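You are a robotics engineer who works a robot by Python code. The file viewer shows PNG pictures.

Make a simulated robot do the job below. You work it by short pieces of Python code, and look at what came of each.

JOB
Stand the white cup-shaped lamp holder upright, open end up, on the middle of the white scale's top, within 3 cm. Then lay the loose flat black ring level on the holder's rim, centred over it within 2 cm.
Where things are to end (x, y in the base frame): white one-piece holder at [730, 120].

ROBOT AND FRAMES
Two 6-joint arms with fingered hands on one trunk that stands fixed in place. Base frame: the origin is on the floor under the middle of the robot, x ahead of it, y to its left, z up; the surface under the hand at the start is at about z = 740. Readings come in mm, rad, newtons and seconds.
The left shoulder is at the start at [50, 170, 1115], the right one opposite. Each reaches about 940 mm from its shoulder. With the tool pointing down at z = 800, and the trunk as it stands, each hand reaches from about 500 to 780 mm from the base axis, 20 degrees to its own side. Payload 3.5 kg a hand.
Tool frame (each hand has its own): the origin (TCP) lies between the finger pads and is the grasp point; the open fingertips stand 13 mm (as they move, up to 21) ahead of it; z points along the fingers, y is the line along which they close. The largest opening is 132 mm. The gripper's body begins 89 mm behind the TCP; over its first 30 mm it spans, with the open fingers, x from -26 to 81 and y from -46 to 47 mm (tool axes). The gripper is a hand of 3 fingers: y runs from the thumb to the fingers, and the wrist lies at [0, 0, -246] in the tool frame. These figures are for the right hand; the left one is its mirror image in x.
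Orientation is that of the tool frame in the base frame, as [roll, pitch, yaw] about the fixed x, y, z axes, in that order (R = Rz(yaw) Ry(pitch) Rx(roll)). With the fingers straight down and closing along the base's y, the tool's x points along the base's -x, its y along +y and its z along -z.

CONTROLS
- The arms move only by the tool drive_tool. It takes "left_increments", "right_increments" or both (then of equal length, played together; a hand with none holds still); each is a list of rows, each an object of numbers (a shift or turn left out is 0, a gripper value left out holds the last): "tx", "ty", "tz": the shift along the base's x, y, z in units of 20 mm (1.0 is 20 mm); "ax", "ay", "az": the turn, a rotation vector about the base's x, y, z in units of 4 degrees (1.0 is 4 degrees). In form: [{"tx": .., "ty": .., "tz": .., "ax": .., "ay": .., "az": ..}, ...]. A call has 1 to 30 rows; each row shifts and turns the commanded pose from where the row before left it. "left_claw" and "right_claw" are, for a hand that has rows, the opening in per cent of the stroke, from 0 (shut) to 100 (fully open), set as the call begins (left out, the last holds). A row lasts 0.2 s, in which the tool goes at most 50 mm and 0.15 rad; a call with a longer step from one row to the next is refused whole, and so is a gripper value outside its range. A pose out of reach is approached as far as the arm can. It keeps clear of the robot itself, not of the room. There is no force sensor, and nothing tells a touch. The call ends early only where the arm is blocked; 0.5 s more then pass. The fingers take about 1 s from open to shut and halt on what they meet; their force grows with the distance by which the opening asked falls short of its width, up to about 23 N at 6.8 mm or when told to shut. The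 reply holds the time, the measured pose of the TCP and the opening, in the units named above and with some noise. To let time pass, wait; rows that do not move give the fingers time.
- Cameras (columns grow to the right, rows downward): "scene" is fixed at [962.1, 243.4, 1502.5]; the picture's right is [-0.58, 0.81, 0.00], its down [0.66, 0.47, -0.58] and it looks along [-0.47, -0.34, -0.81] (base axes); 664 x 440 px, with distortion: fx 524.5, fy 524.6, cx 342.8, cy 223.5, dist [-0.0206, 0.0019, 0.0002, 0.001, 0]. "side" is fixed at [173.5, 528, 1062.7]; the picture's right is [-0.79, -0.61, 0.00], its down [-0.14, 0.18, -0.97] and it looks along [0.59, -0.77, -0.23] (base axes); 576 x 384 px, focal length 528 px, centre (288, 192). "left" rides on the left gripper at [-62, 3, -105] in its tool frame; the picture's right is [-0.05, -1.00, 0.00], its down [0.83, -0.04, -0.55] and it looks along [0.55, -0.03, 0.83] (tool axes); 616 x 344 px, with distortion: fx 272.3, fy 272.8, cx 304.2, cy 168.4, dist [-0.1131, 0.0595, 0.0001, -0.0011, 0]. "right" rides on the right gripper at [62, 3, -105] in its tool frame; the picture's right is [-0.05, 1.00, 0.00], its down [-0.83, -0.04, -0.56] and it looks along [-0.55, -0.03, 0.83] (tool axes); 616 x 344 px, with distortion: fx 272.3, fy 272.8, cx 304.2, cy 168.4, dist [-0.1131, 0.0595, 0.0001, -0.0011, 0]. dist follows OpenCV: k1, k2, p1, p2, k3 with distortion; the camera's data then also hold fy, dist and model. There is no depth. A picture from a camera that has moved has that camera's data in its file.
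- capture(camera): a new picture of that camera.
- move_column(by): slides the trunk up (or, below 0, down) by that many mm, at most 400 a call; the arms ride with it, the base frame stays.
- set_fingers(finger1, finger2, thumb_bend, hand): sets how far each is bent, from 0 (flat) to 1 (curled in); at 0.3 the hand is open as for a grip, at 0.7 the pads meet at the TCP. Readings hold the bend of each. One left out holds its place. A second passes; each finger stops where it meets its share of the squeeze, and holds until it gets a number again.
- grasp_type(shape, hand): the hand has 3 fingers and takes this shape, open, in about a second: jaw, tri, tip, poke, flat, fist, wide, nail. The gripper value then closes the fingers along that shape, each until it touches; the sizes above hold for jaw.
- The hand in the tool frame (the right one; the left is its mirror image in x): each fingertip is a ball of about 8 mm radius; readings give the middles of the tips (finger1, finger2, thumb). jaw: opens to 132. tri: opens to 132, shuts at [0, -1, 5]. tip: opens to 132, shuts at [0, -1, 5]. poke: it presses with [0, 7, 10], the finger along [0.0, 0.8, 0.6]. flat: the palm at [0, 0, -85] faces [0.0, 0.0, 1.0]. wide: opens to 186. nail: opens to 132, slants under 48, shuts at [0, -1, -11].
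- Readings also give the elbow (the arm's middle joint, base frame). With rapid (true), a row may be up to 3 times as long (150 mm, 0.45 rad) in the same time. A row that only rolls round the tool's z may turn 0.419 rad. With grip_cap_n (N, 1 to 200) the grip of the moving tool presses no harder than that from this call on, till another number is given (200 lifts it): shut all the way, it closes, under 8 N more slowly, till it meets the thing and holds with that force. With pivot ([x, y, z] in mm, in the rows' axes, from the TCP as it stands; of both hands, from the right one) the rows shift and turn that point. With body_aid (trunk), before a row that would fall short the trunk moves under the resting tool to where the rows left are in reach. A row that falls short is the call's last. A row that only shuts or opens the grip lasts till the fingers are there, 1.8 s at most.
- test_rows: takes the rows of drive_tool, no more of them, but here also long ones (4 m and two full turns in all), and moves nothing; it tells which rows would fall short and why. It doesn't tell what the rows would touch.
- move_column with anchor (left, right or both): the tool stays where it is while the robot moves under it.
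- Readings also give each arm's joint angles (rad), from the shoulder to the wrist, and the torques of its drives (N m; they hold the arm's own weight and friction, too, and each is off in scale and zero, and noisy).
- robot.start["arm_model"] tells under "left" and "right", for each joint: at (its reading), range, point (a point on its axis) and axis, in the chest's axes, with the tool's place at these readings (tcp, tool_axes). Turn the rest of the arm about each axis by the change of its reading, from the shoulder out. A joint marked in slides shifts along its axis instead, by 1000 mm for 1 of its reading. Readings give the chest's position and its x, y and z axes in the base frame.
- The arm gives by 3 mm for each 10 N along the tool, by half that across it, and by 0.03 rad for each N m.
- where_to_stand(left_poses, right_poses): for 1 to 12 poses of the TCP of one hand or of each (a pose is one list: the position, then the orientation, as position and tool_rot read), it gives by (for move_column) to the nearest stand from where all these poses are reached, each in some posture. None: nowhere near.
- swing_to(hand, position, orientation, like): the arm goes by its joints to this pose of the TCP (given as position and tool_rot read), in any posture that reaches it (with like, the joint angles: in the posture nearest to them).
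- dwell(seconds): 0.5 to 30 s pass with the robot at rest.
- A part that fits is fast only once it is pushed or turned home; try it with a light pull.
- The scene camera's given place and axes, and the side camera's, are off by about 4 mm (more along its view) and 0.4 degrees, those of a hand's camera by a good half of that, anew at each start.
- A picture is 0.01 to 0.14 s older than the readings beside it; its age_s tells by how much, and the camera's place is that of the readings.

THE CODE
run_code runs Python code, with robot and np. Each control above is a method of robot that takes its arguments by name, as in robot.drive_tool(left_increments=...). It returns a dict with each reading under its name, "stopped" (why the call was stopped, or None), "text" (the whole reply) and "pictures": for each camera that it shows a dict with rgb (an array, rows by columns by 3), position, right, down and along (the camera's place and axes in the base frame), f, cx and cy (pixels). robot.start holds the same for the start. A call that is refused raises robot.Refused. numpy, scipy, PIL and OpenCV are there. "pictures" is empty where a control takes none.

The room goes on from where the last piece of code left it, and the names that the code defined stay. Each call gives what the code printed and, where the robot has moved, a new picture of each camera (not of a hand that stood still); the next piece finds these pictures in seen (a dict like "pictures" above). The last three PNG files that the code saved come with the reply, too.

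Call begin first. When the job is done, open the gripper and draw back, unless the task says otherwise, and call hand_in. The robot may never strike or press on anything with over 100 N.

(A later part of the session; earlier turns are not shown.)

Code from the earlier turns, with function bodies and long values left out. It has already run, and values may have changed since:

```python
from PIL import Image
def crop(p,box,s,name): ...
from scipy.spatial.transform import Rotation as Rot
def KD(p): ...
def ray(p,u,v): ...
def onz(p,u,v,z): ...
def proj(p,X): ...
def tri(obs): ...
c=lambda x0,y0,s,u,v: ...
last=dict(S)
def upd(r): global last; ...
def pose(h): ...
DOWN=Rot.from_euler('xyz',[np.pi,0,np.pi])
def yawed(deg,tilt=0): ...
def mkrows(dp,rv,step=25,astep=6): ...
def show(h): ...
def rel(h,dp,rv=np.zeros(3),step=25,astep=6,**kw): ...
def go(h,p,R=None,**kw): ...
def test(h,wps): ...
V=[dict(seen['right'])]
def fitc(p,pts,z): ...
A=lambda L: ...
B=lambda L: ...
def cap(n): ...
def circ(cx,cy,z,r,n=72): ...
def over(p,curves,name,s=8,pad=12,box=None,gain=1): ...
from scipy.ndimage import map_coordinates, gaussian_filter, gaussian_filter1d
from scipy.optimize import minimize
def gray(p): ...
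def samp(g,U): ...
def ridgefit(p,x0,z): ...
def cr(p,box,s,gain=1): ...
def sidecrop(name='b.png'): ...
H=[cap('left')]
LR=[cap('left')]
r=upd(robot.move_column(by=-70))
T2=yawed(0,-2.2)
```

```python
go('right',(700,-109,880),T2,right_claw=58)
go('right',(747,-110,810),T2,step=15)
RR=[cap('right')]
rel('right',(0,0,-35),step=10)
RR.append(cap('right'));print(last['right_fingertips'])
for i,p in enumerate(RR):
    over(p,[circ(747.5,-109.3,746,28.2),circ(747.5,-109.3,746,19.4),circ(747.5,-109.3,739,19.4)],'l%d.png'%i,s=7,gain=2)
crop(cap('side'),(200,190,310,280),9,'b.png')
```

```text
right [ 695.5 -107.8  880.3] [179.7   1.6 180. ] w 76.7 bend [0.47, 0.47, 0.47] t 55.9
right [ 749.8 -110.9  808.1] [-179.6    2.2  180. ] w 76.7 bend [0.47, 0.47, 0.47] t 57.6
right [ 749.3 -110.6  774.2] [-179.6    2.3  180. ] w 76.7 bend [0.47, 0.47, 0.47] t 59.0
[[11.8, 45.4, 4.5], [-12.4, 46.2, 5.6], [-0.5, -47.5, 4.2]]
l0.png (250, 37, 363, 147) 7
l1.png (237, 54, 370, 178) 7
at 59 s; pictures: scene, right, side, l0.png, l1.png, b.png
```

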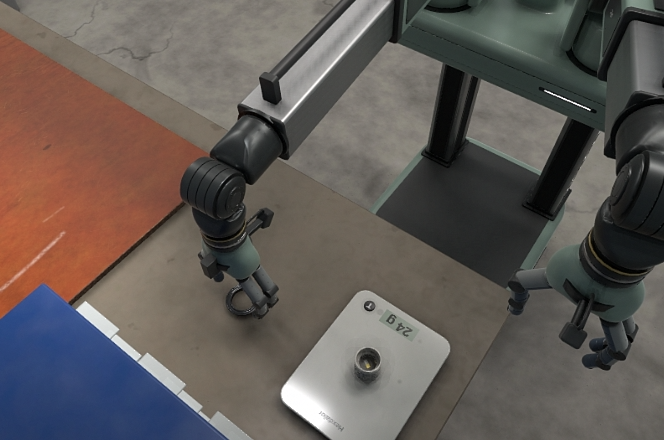

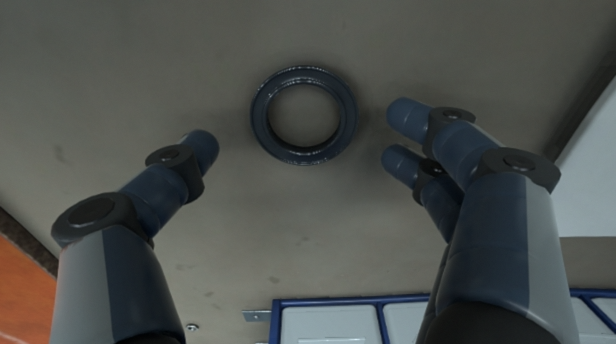

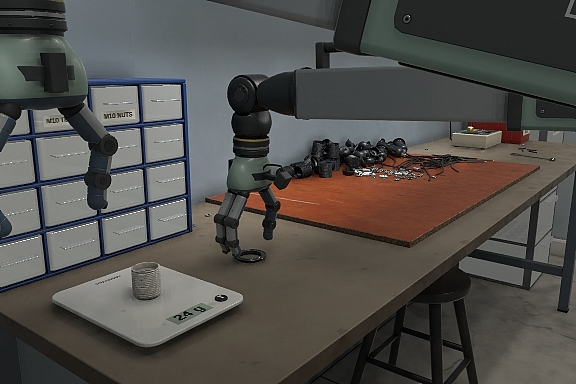

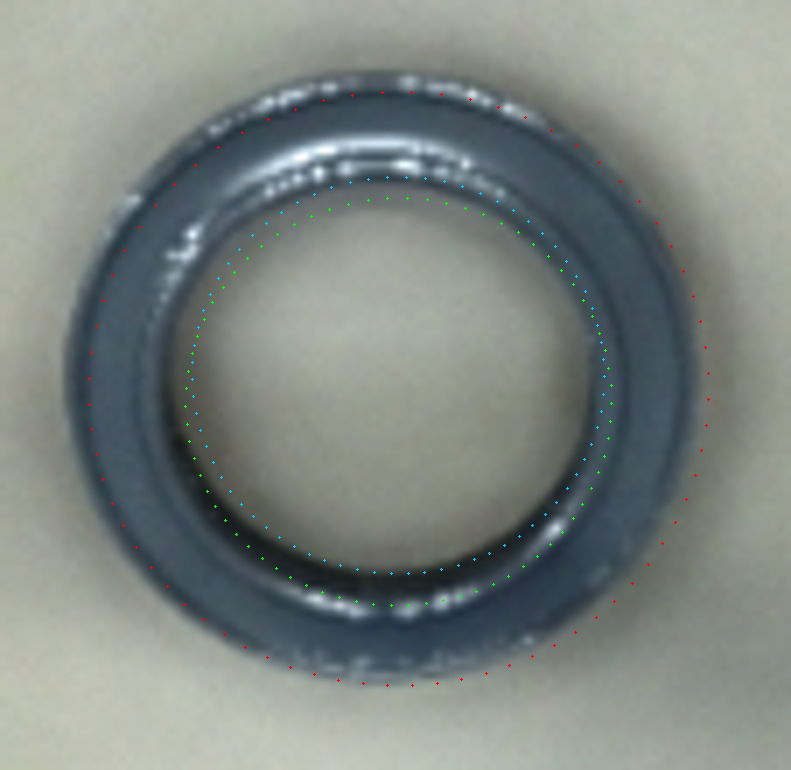

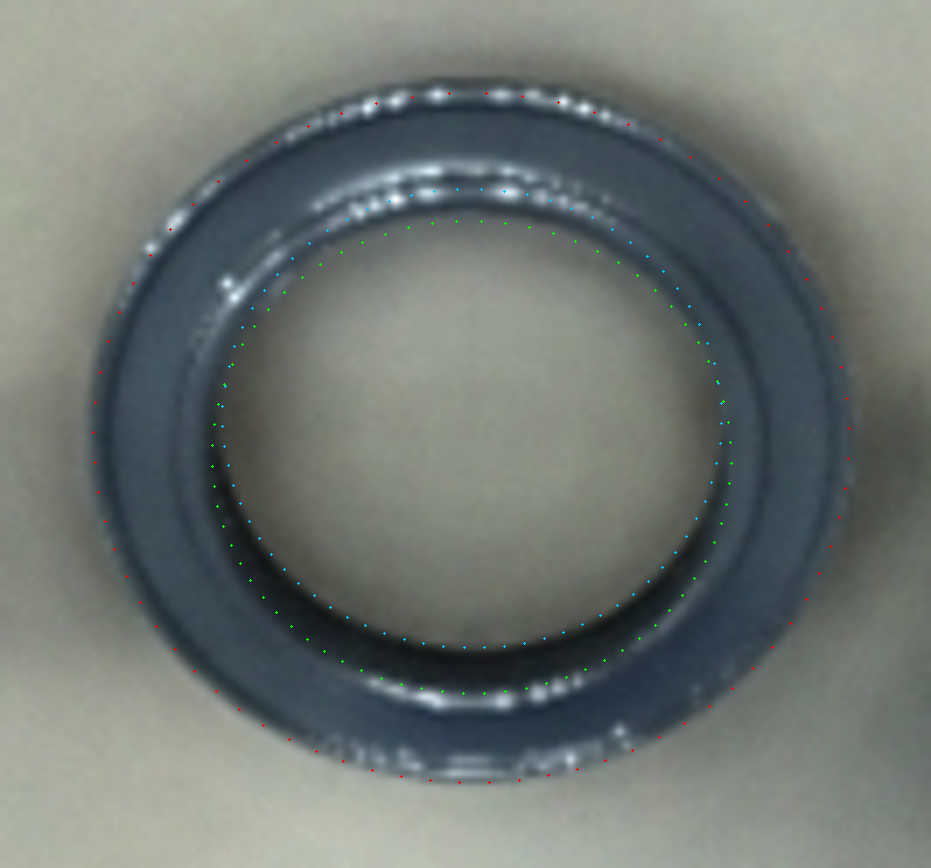

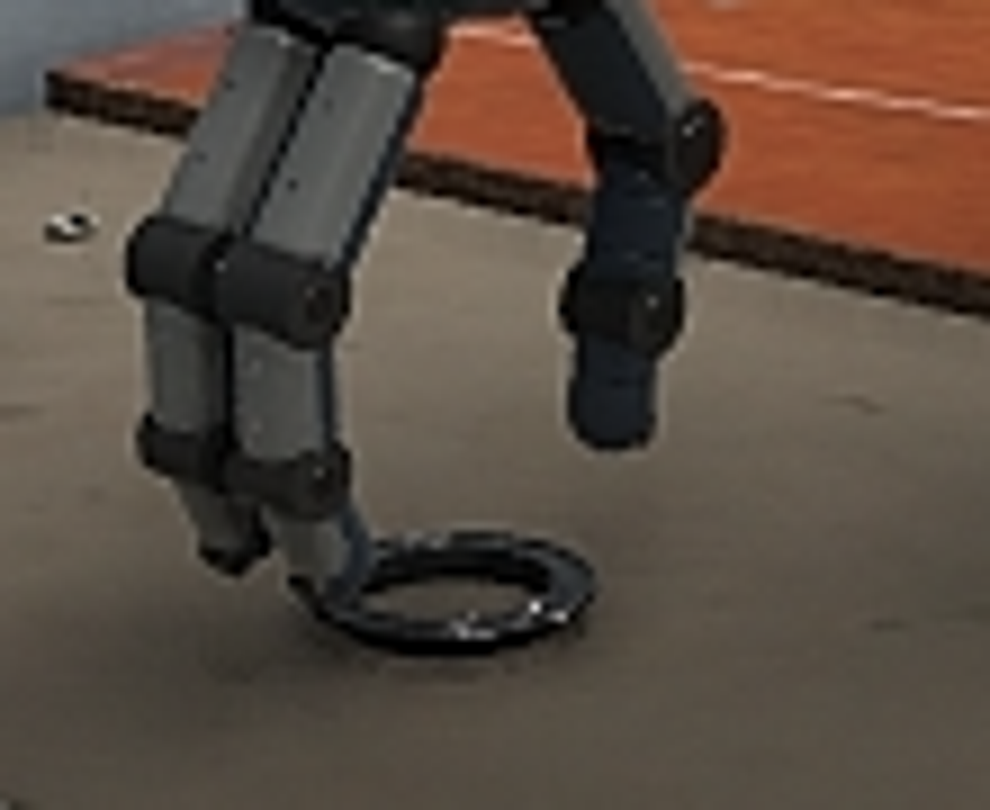

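```python
def step(h,dp,n=2,**kw):
    row=dict(tx=dp[0]/20,ty=dp[1]/20,tz=dp[2]/20)
    r=upd(robot.drive_tool(**{h+'_increments':[row]+[{}]*(n-1)},**kw))
    print(np.array(r[h+'_position']),np.degrees(r[h+'_tool_rot']).round(1),'tq',r[h+'_joint torques'],'w',r[h+'_gripper_width'],np.array(r[h+'_fingertips']).ravel(),r['t']);return r
rel('right',(-2.2,0.3,-12),step=5,right_claw=53)
for i in range(5): step('right',(0,0,-1.5))
crop(cap('side'),(200,200,310,280),9,'b.png')
```

```text
right [ 746.9 -110.1  762.3] [-179.6    2.3  180. ] w 69.0 bend [0.49, 0.49, 0.49] t 60.0
[ 748.2 -110.3  761.8] [-179.6    2.3  180. ] tq [-0.5, 16.12, 0.44, 0.02, 0.02, 0.25, 0.1] w 69.5 [ 11.4  42.4   5.  -12.   42.9   5.1  -0.8 -44.1   3.7] 60.6
[ 748.  -110.   758.7] [-179.6    2.3  180. ] tq [-0.02, 15.96, 0.51, -0.24, 0.08, 0.24, 0.01] w 69.5 [ 11.4  42.4   5.  -12.   42.9   5.1  -0.8 -44.1   3.7] 61.2
[ 747.2 -111.9  757.5] [-179.6    2.3  180. ] tq [-0.29, 16.1, 0.87, -0.61, 0.13, 0.19, 0.08] w 69.5 [ 11.4  42.4   5.  -12.   42.9   5.1  -0.8 -44.1   3.7] 61.7
[ 747.6 -110.9  755.6] [-179.6    2.3  180. ] tq [-0.13, 15.92, 0.92, -0.25, 0.1, 0.28, 0.02] w 69.5 [ 11.4  42.4   5.  -12.   42.9   5.1  -0.8 -44.1   3.7] 62.2
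[ 748.3 -110.   754.4] [-179.7    2.2  180. ] tq [-0.38, 13.79, 1.07, 0.21, 0.1, 0.28, 0.01] w 69.4 [ 11.4  42.4   5.  -12.   42.9   5.1  -0.8 -44.1   3.7] 62.6
at 63 s; pictures: scene, right, side, b.png
```

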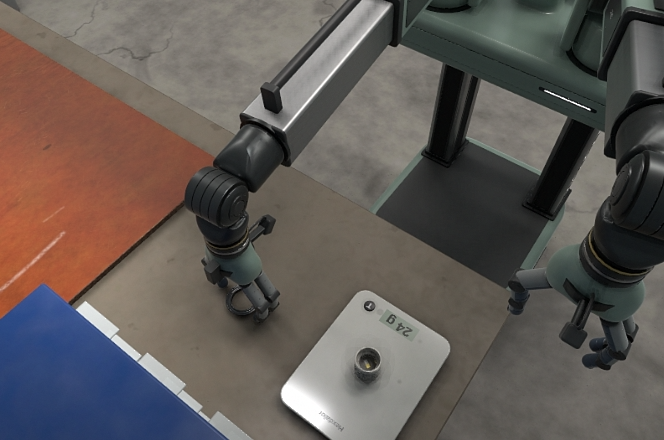

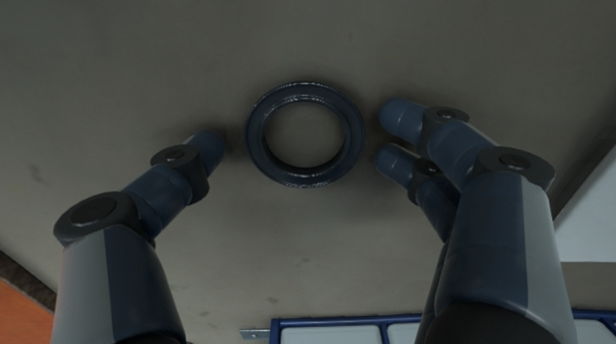

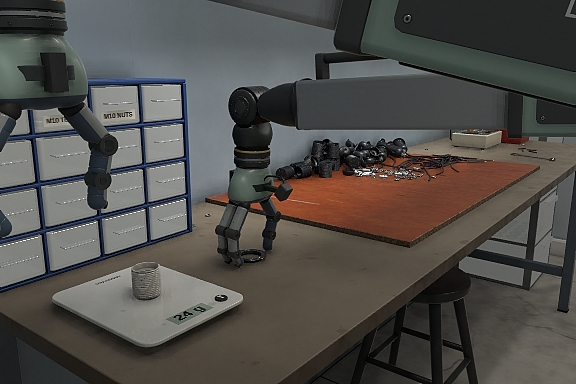

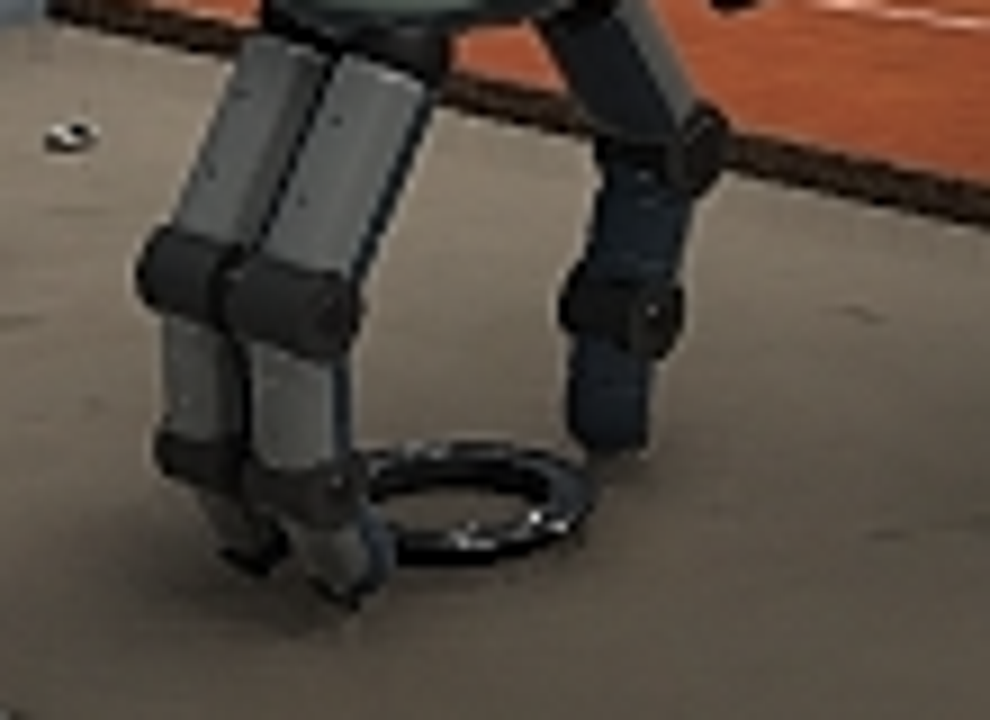

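```python
step('right',(0,0,0),n=6,right_claw=0,grip_cap_n=6)
Q0=cap('right')
crop(cap('side'),(200,200,310,280),9,'a.png')
step('right',(0,0,3));step('right',(0,0,5));step('right',(0,0,8))
Q1=cap('right')
crop(cap('side'),(200,200,310,280),9,'b.png')
Image.fromarray(np.hstack([cr(p,(190,60,430,220),3,2) for p in (Q0,Q1)])).save('c.png')
```

```text
[ 747.8 -110.2  754.4] [-179.7    2.2  179.9] tq [-0.05, 13.9, 0.26, -0.71, -0.08, 0.17, 0.09] w 49.7 [ 12.3  32.8   4.6 -11.7  32.7   5.   -0.2 -32.6   3.7] 64.7
[ 748.1 -108.6  756. ] [-179.6    2.2  179.9] tq [-1.3, 16.12, 1.34, -0.46, 0.08, 0.02, 0.14] w 49.3 [ 12.1  32.    5.  -11.7  32.7   5.   -0.2 -32.6   3.7] 65.3
[ 746.3 -109.9  760.9] [-179.6    2.2 -180. ] tq [-0.45, 15.87, 0.36, -0.27, -0.08, 0.02, 0.02] w 31.7 [ 12.5  24.8   6.2 -12.   24.6   4.8   0.1 -25.7   4.5] 66.3
[ 747.5 -110.6  770.9] [-179.6    2.2 -180. ] tq [-0.09, 16.8, 0.4, -0.27, 0.08, 0.15, 0.04] w 15.1 [ 11.6  25.4   4.9 -12.4  21.5   5.5  -0.2 -10.3   4.5] 67.4
at 68 s; pictures: scene, right, side, a.png, b.png, c.png
```

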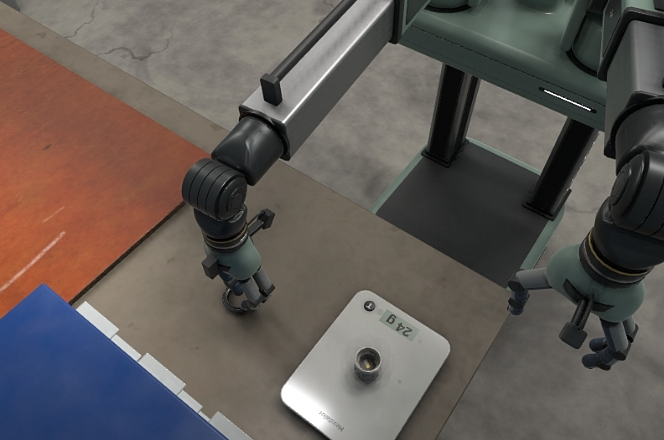

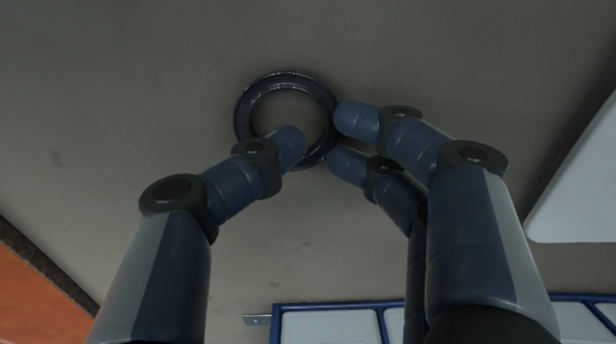

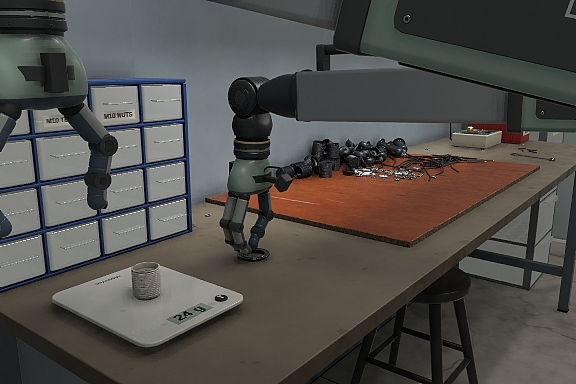

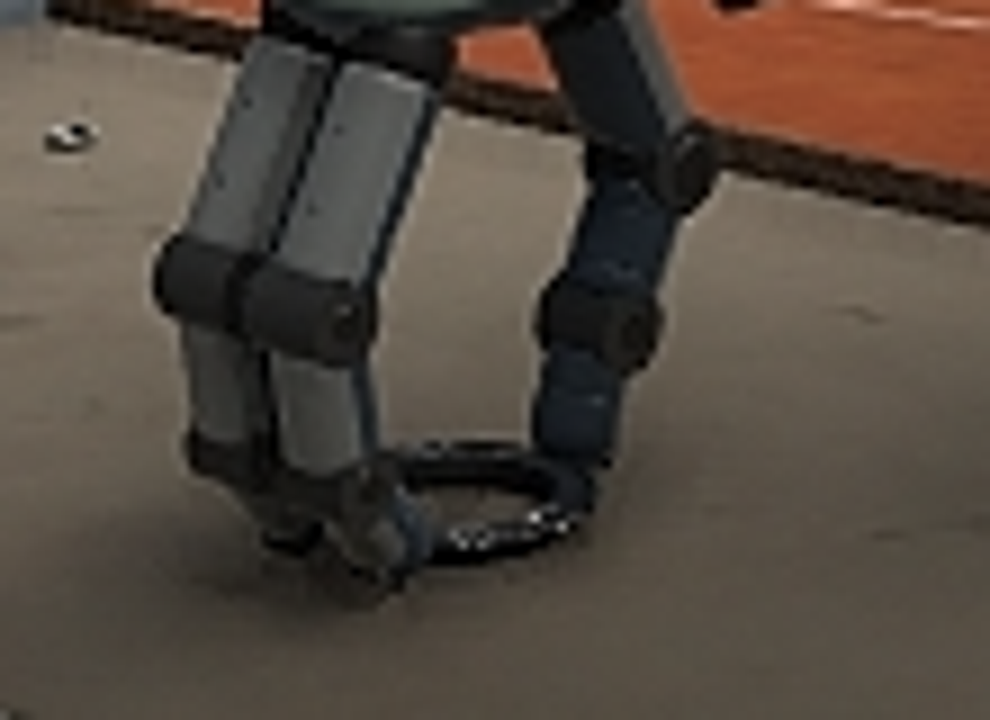

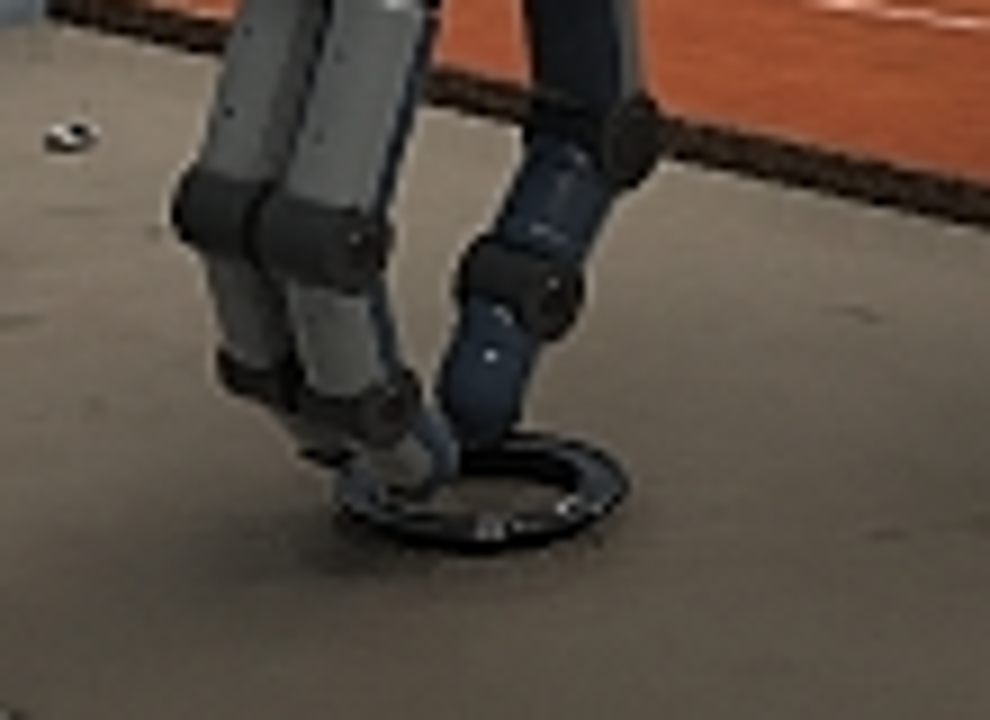

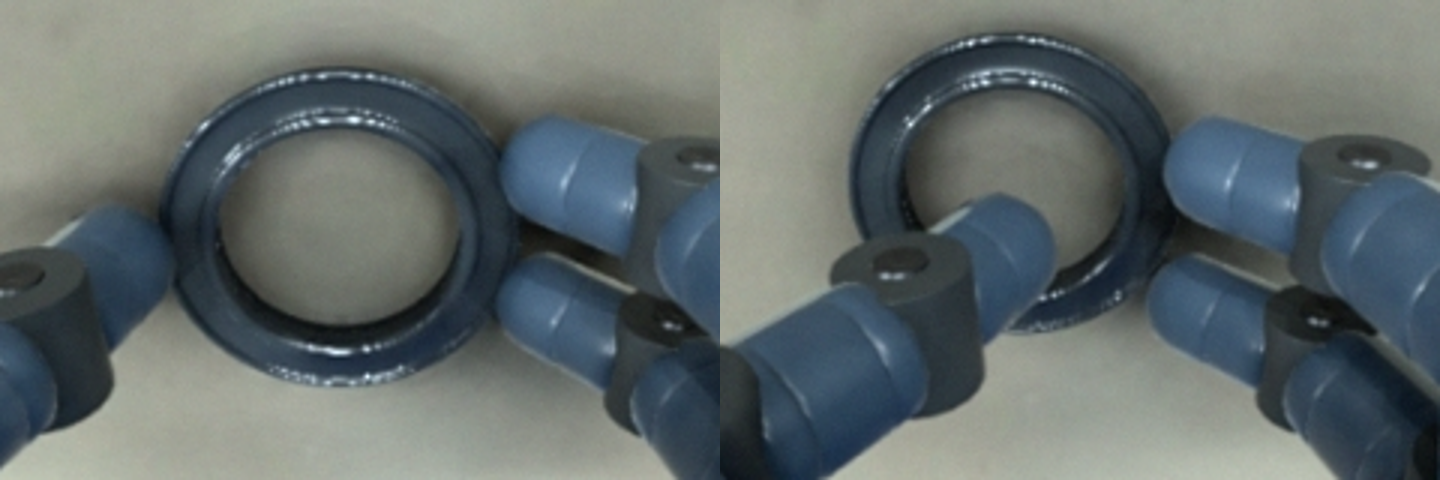

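```python
rel('right',(0,0,35),step=10)
ims=[];ims2=[]
for shp in ('nail','tri','tip'):
    r=upd(robot.grasp_type(shape=shp,hand='right'))
    for w in ((52,42,30,15) if shp=='nail' else (42,)):
        r=upd(robot.drive_tool(right_increments=[{}]*3,right_claw=w,grip_cap_n=200))
        print(shp,w,r['right_gripper_width'],r['right_fingertips'],r['right_bend'])
        ims.append(cr(cap('side'),(205,170,285,250),5,1.6));ims2.append(cr(cap('right'),(160,40,460,240),2,1.8))
Image.fromarray(np.vstack([np.hstack(ims[:3]),np.hstack(ims[3:])])).save('a.png')
Image.fromarray(np.vstack([np.hstack(ims2[:2]),np.hstack(ims2[2:4]),np.hstack(ims2[4:])])).save('b.png')
```

```text
right [ 747.4 -111.6  805. ] [-179.6    2.2 -180. ] w 0.2 bend [0.71, 0.72, 0.7] t 69.5
nail 52 68.8 [[12.1, 42.0, 3.1], [-12.2, 42.1, 3.1], [0.4, -44.4, 1.5]] [0.5, 0.5, 0.46]
nail 42 54.6 [[11.5, 35.0, -5.7], [-11.7, 35.9, -6.1], [-0.3, -36.4, -7.7]] [0.56, 0.56, 0.42]
nail 30 40.1 [[12.0, 27.7, -11.1], [-11.8, 28.4, -9.4], [-0.2, -28.9, -12.4]] [0.62, 0.62, 0.45]
nail 15 19.5 [[11.4, 17.0, -11.0], [-12.0, 17.0, -11.2], [0.6, -19.1, -12.2]] [0.7, 0.7, 0.53]
tri 42 55.6 [[11.6, 35.0, 5.2], [-12.9, 35.0, 5.1], [0.3, -36.4, 4.0]] [0.54, 0.54, 0.53]
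tip 42 55.6 [[12.6, 35.1, 5.2], [-11.3, 35.5, 4.7], [0.2, -36.2, 4.6]] [0.54, 0.53, 0.53]
at 84 s; pictures: scene, right, side, a.png, b.png
```

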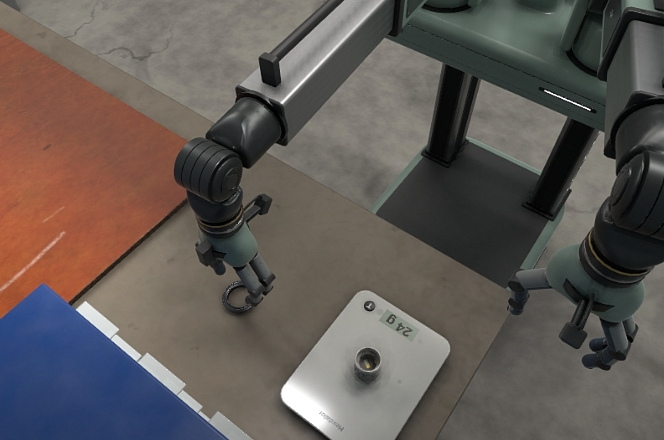

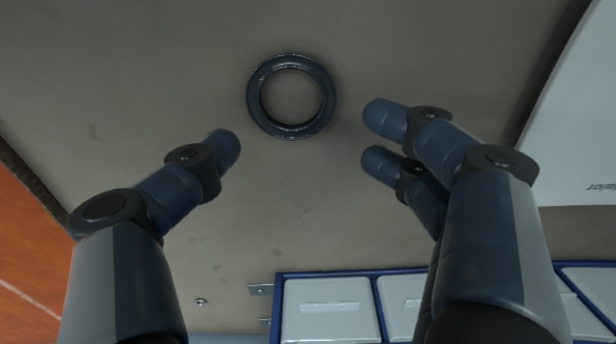

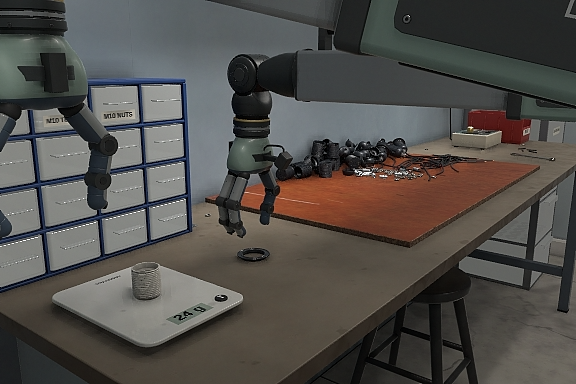

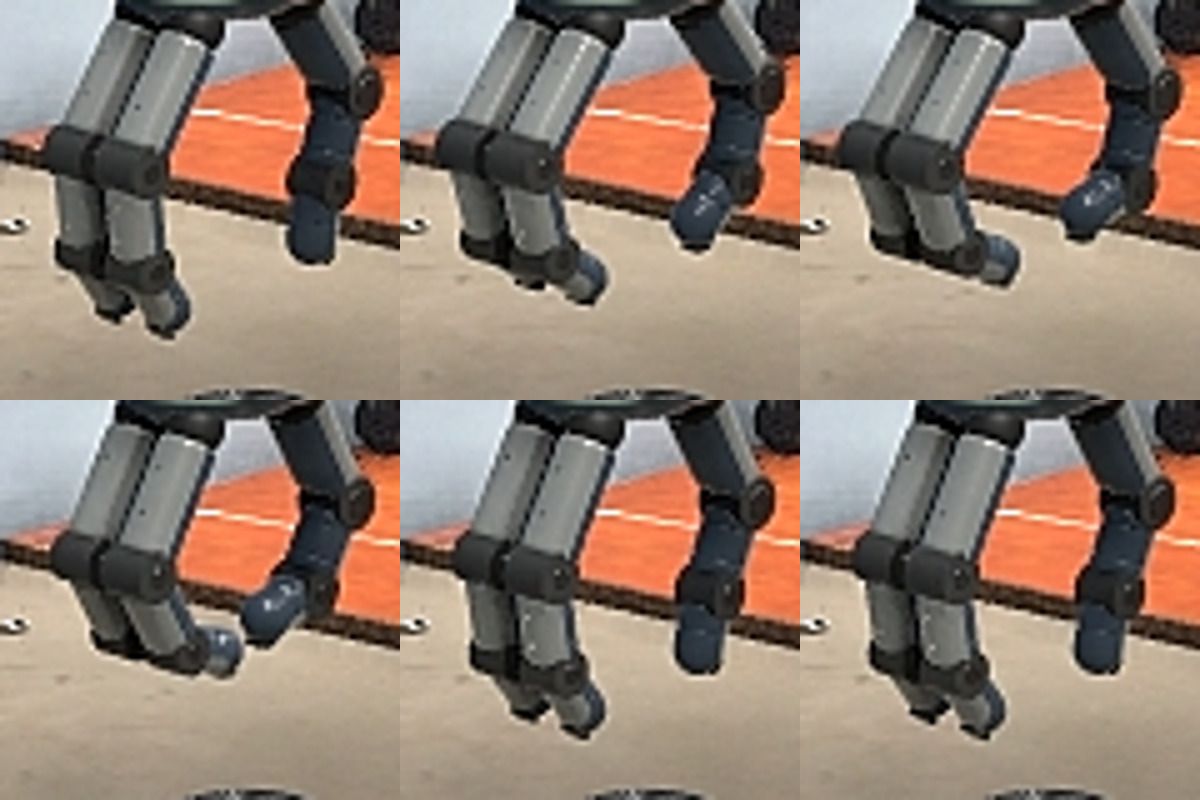

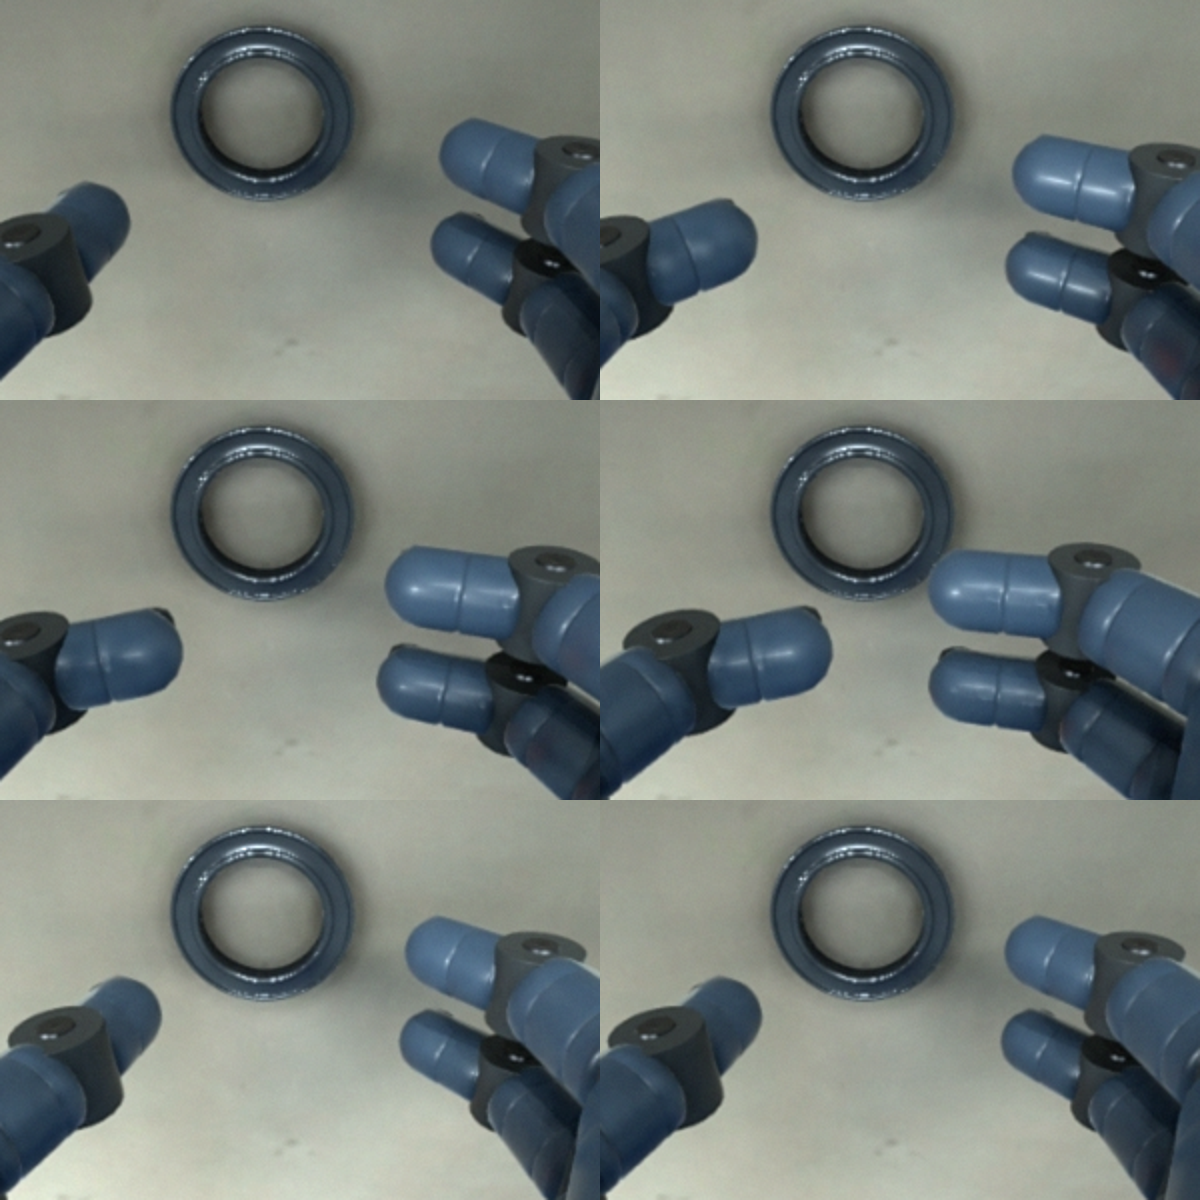

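```python
def edgefit(p,x0,z,sign=1,d=0.8,ang=None,free_r=True):
    g=gaussian_filter(p['rgb'].astype(float)[:,:,0],0.6)
    def cost(q):
        v=sign*(samp(g,proj(p,circ(q[0],q[1],z,q[2]+d)))-samp(g,proj(p,circ(q[0],q[1],z,q[2]-d))))
        if ang is not None: v=v[ang]
        return -np.clip(v,-15,15).mean()
    x0=np.array(x0,float)
    grid=[x0+[dx,dy,0] for dx in np.arange(-4,4.1,1) for dy in np.arange(-4,4.1,1)]
    s=min(grid,key=cost)
    return minimize(cost,s,method='Nelder-Mead',options=dict(initial_simplex=s+np.vstack([np.zeros(3),np.eye(3)*.5]))).x
r=upd(robot.grasp_type(shape='nail',hand='right'))
r=upd(robot.drive_tool(right_increments=[{}]*3,right_claw=43))
p=cap('right');q=edgefit(p,(747,-118,28.5),745);print(q,edgefit(RR[1],(747,-110,28.5),745),edgefit(RR[0],(747,-110,28.5),745))
T3=Rot.from_euler('x',1.2,degrees=True)*yawed(0,-1.3)
print(T3.apply([0,-36,-7.7]),T3.apply([12,35,-6]),T3.apply([-12,35,-6]))
test('right',[((q[0],q[1],770),T3),((q[0],q[1],738),None)])
go('right',(q[0],q[1]-0.5,765),T3,step=10)
p=cap('right');q=edgefit(p,q,745);print(q,last['right_fingertips'])
over(p,[circ(q[0],q[1],745,q[2])],'a.png',s=5,pad=30,gain=2)
```

```text
[ 746.56 -118.55   28.31] [ 748.25 -109.06   28.46] [ 747.3  -110.32   28.36]
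[ -0.17 -36.15   6.94] [-12.13  34.87   6.46] [11.86 34.86  7.  ]
every row is in reach
right fingertips at the last pose, as now bent (base frame): [[734.0, -82.0, 744.0], [758.0, -82.0, 744.0], [746.0, -156.0, 742.0]]
right [ 745.8 -118.4  764.6] [178.6   1.4 179.9] w 56.6 bend [0.55, 0.55, 0.42] t 88.1
[ 747.56 -119.27   28.57] [[12.1, 35.4, -4.6], [-11.5, 36.5, -4.8], [0.2, -37.1, -6.4]]
a.png (216, 49, 389, 210) 5
at 88 s; pictures: scene, right, side, a.png
```

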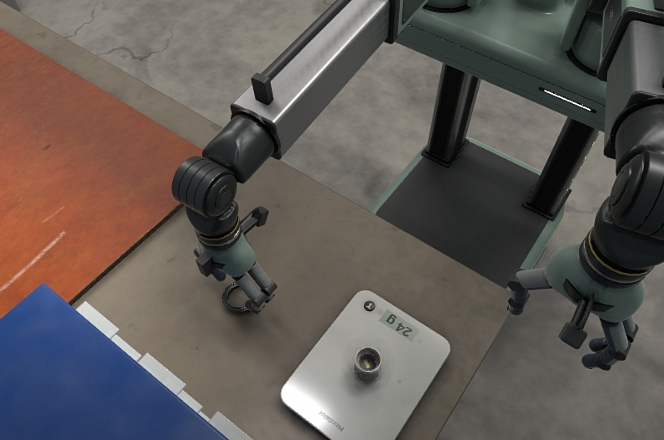

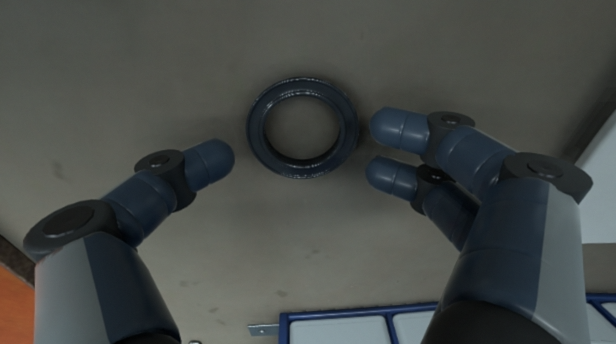

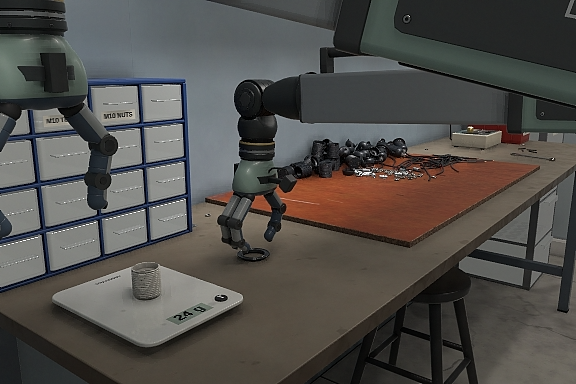

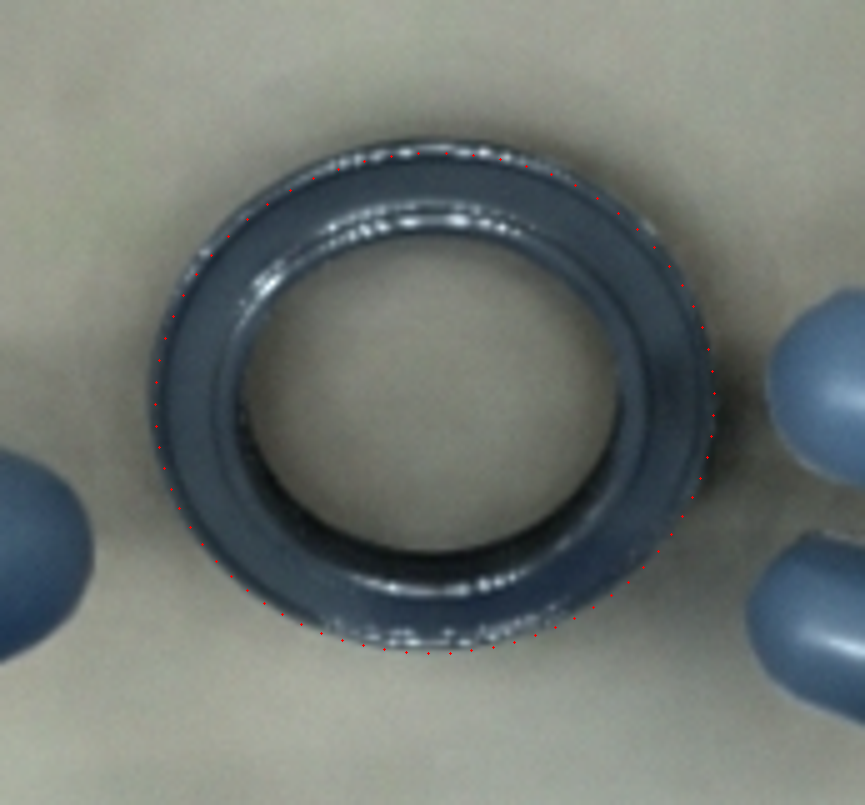

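```python
rel('right',(0.8,-0.8,-14),step=5)
base=None
for i in range(8):
    r=step('right',(0,0,-1.3))
    tq=r['right_joint torques'][1]
    if base is None: base=tq
    if tq<base-2.2: break
crop(cap('side'),(200,200,310,280),9,'a.png')
crop(cap('right'),(190,60,430,220),4,'b.png')
```

```text
right [ 748.3 -119.4  751.1] [178.6   1.4 179.9] w 56.6 bend [0.55, 0.55, 0.42] t 89.2
[ 748.8 -119.1  750.5] [178.6   1.4 179.9] tq [-0.55, 16.56, 0.51, -0.47, 0.18, 0.2, -0.03] w 56.6 [ 12.1  35.4  -4.6 -11.5  36.5  -4.8   0.2 -37.1  -6.4] 89.8
[ 748.9 -119.3  746.3] [178.6   1.4 179.9] tq [-0.45, 15.96, 0.86, -0.76, 0.18, 0.21, 0.05] w 56.6 [ 12.1  35.4  -4.6 -11.5  36.5  -4.8   0.2 -37.1  -6.4] 90.5
[ 748.8 -119.7  747.3] [178.6   1.4 179.9] tq [-0.05, 15.89, 0.78, -0.48, 0.25, 0.21, -0.03] w 56.6 [ 12.1  35.4  -4.6 -11.5  36.5  -4.8   0.2 -37.1  -6.4] 91.0
[ 746.5 -118.7  746. ] [178.6   1.4 179.9] tq [-0.37, 15.69, 0.46, -0.44, 0.21, 0.3, 0.06] w 56.6 [ 12.1  35.4  -4.6 -11.5  36.5  -4.8   0.2 -37.1  -6.4] 91.5
[ 746.6 -118.6  745.7] [178.5   1.4 180. ] tq [-0.33, 14.5, 0.81, -0.44, 0.32, 0.39, 0.03] w 56.6 [ 12.1  35.4  -4.6 -11.5  36.5  -4.8   0.2 -37.1  -6.4] 92.0
[ 748.2 -119.   744.9] [178.6   1.4 180. ] tq [-1.17, 13.78, 0.52, -0.63, 0.71, 0.17, 0.04] w 56.5 [ 12.1  35.4  -4.6 -11.5  36.5  -4.8   0.  -37.4  -6.3] 92.6
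at 93 s; pictures: scene, right, side, a.png, b.png
```

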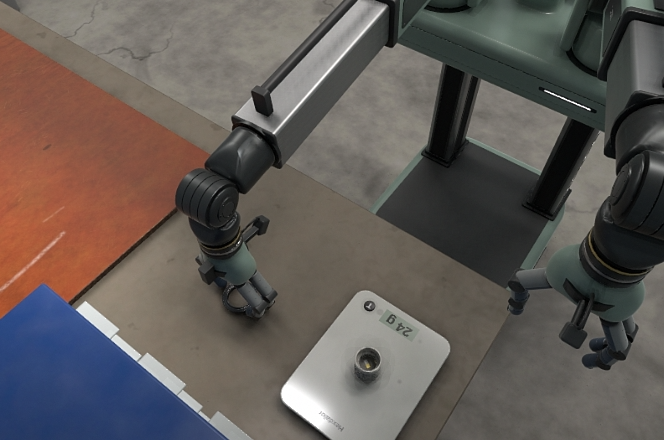

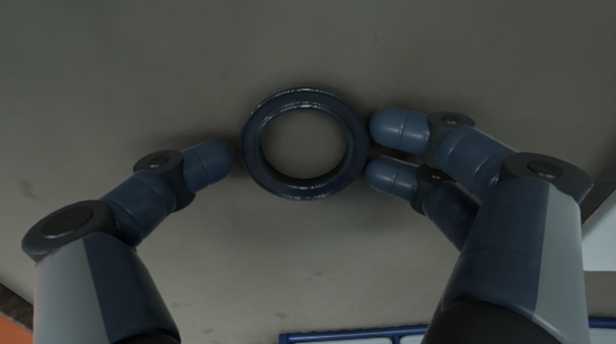

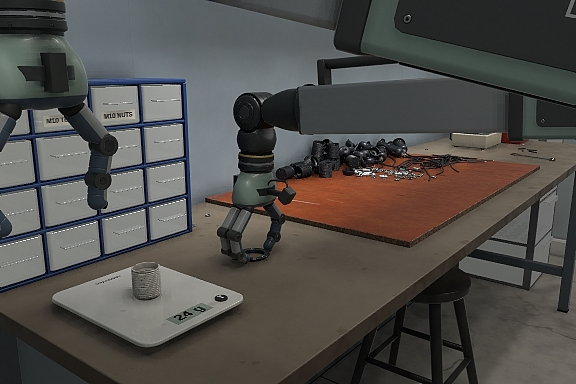

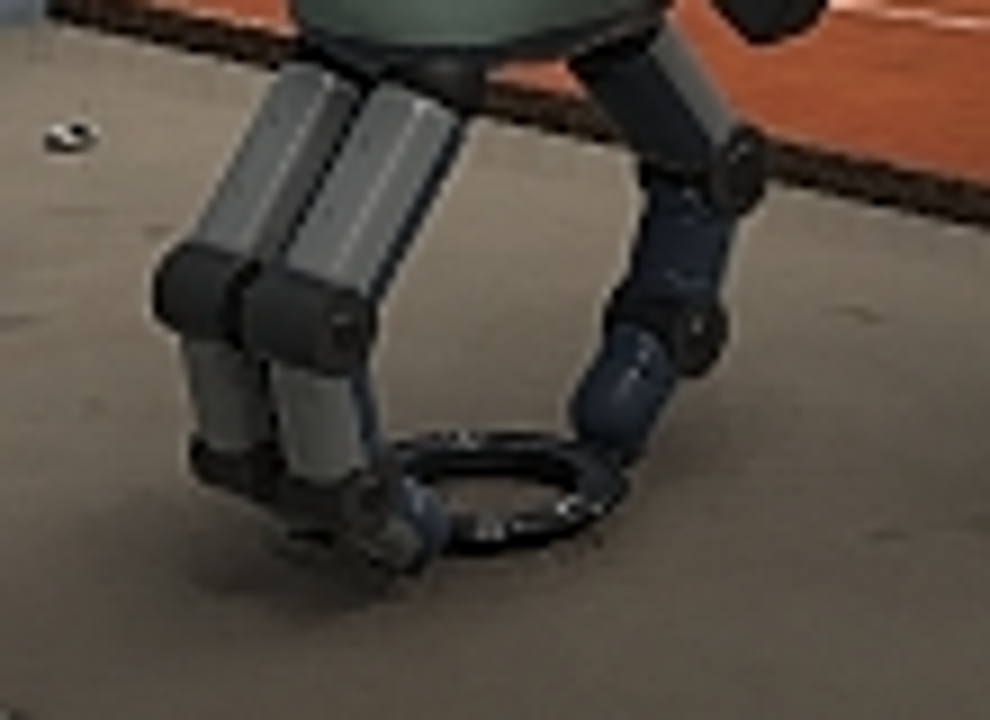

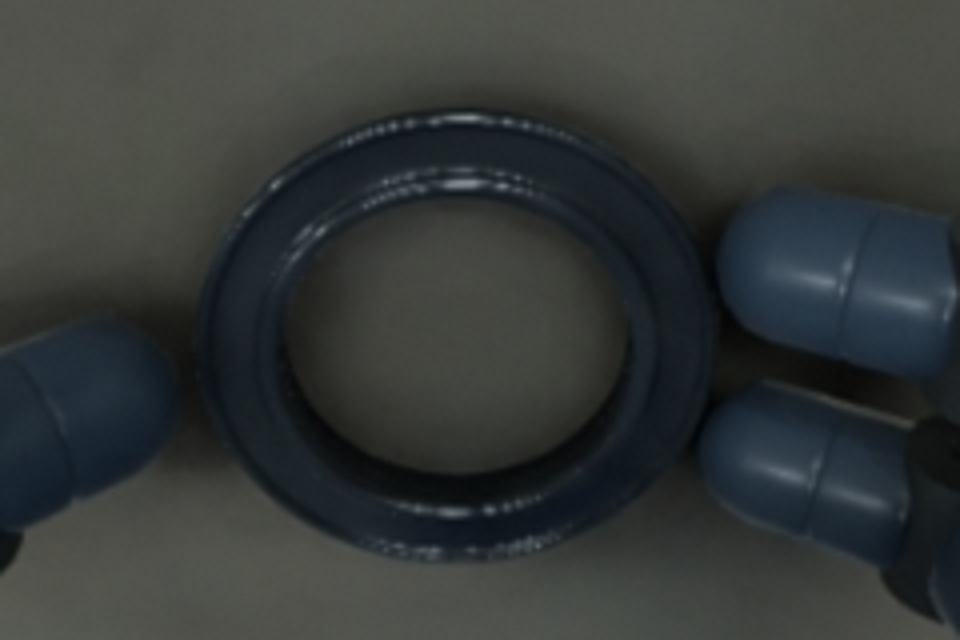

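```python
step('right',(0,0,-2.3),n=3,right_claw=40,grip_cap_n=5)
a=cap('right')
step('right',(0,0,-2.3),n=3,right_claw=37)
b=cap('right')
step('right',(0,0,-1.0),n=4,right_claw=0)
cc=cap('right')
Image.fromarray(np.vstack([cr(p,(190,75,430,215),3,2) for p in (a,b,cc)])).save('c.png')
crop(cap('side'),(200,200,310,280),9,'a.png')
```

```text
[ 748.1 -119.4  741.9] [178.5   1.4 180. ] tq [-0.89, 13.82, 0.53, -0.98, 0.56, 0.24, 0.01] w 53.3 [ 12.7  33.3  -6.7 -11.9  33.3  -6.8   0.8 -33.5  -8.9] 93.7
[ 747.6 -119.6  740.8] [178.7   1.5 179.9] tq [-1.29, 12.29, 0.46, -0.74, 0.69, 0.19, 0.07] w 51.9 [ 12.8  33.8  -7.8 -11.1  32.4  -7.9   0.8 -33.5  -8.9] 94.5
[ 747.6 -119.7  740.6] [178.8   1.5 179.9] tq [-1.21, 10.98, 0.48, -0.07, 0.7, 0.26, 0.07] w 52.1 [ 12.8  33.8  -7.8 -11.1  32.4  -7.9   0.8 -33.5  -8.9] 95.4
at 95 s; pictures: scene, right, side, c.png, a.png
```

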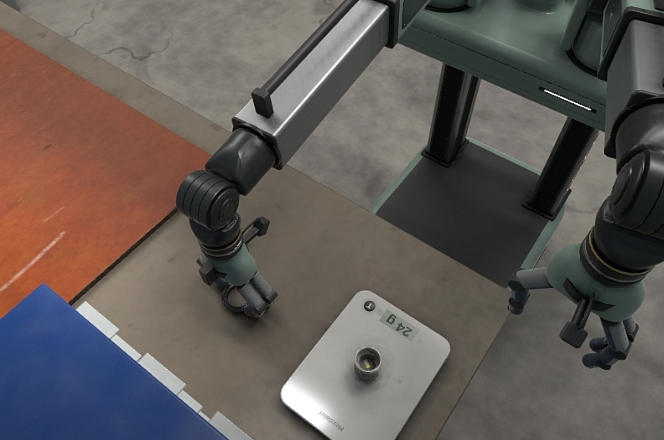

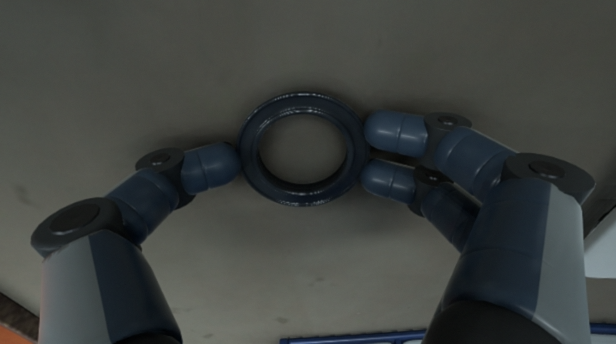

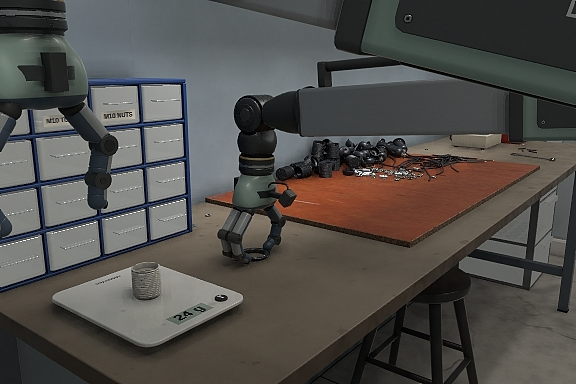

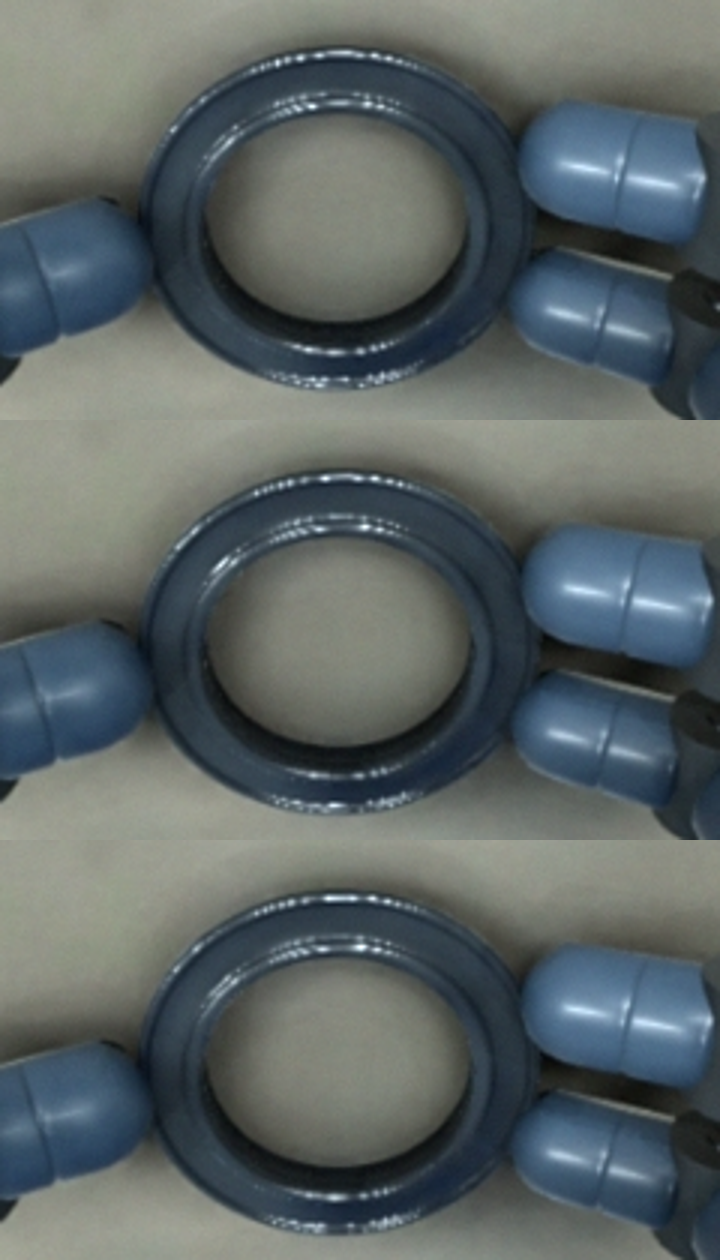

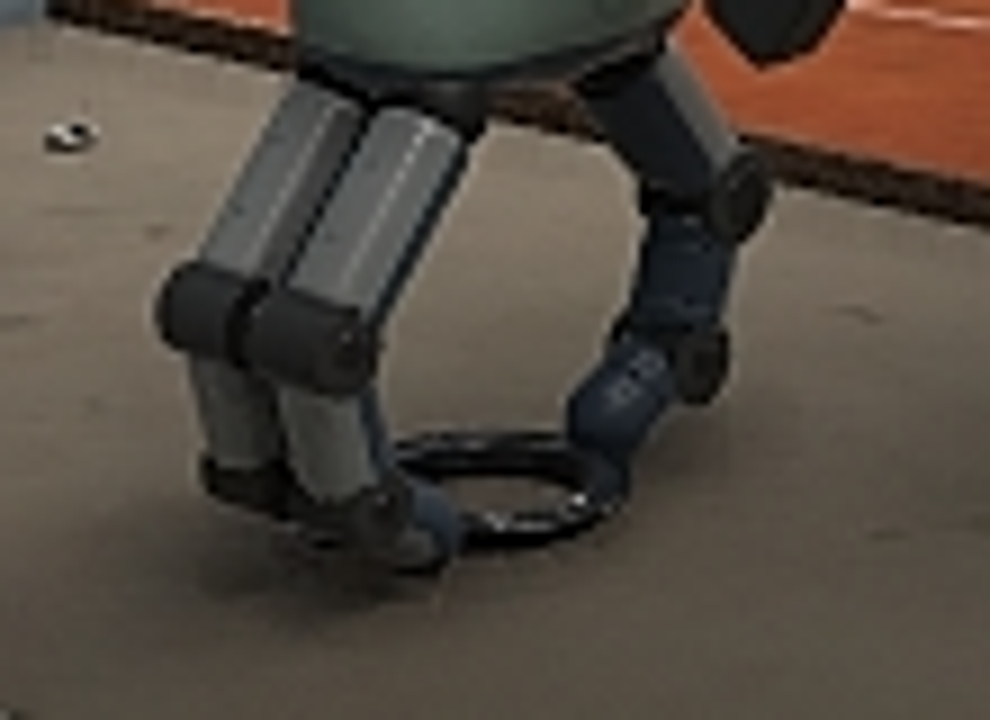

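```python
step('right',(0,0,6),n=2)
a=cap('right')
step('right',(0,0,5),n=2)
b=cap('right')
Image.fromarray(np.vstack([cr(p,(190,75,430,215),3,2) for p in (cc,a,b)])).save('c.png')
crop(cap('side'),(200,200,310,280),9,'a.png')
```

```text
[ 747.  -119.9  742.8] [178.5   1.4 179.9] tq [-0.39, 16.38, 0.74, -0.57, 0.27, 0.16, 0.02] w 52.2 [ 12.8  33.8  -7.8 -11.1  32.4  -7.9   0.  -33.5  -9.6] 96.4
[ 747.9 -121.   747. ] [178.5   1.4 179.9] tq [-0.61, 17.26, 0.82, -0.97, 0.19, -0.01, -0.05] w 51.3 [ 11.3  31.9  -8.  -11.1  32.4  -7.9   0.  -33.5  -9.6] 97.1
at 97 s; pictures: scene, right, side, c.png, a.png
```

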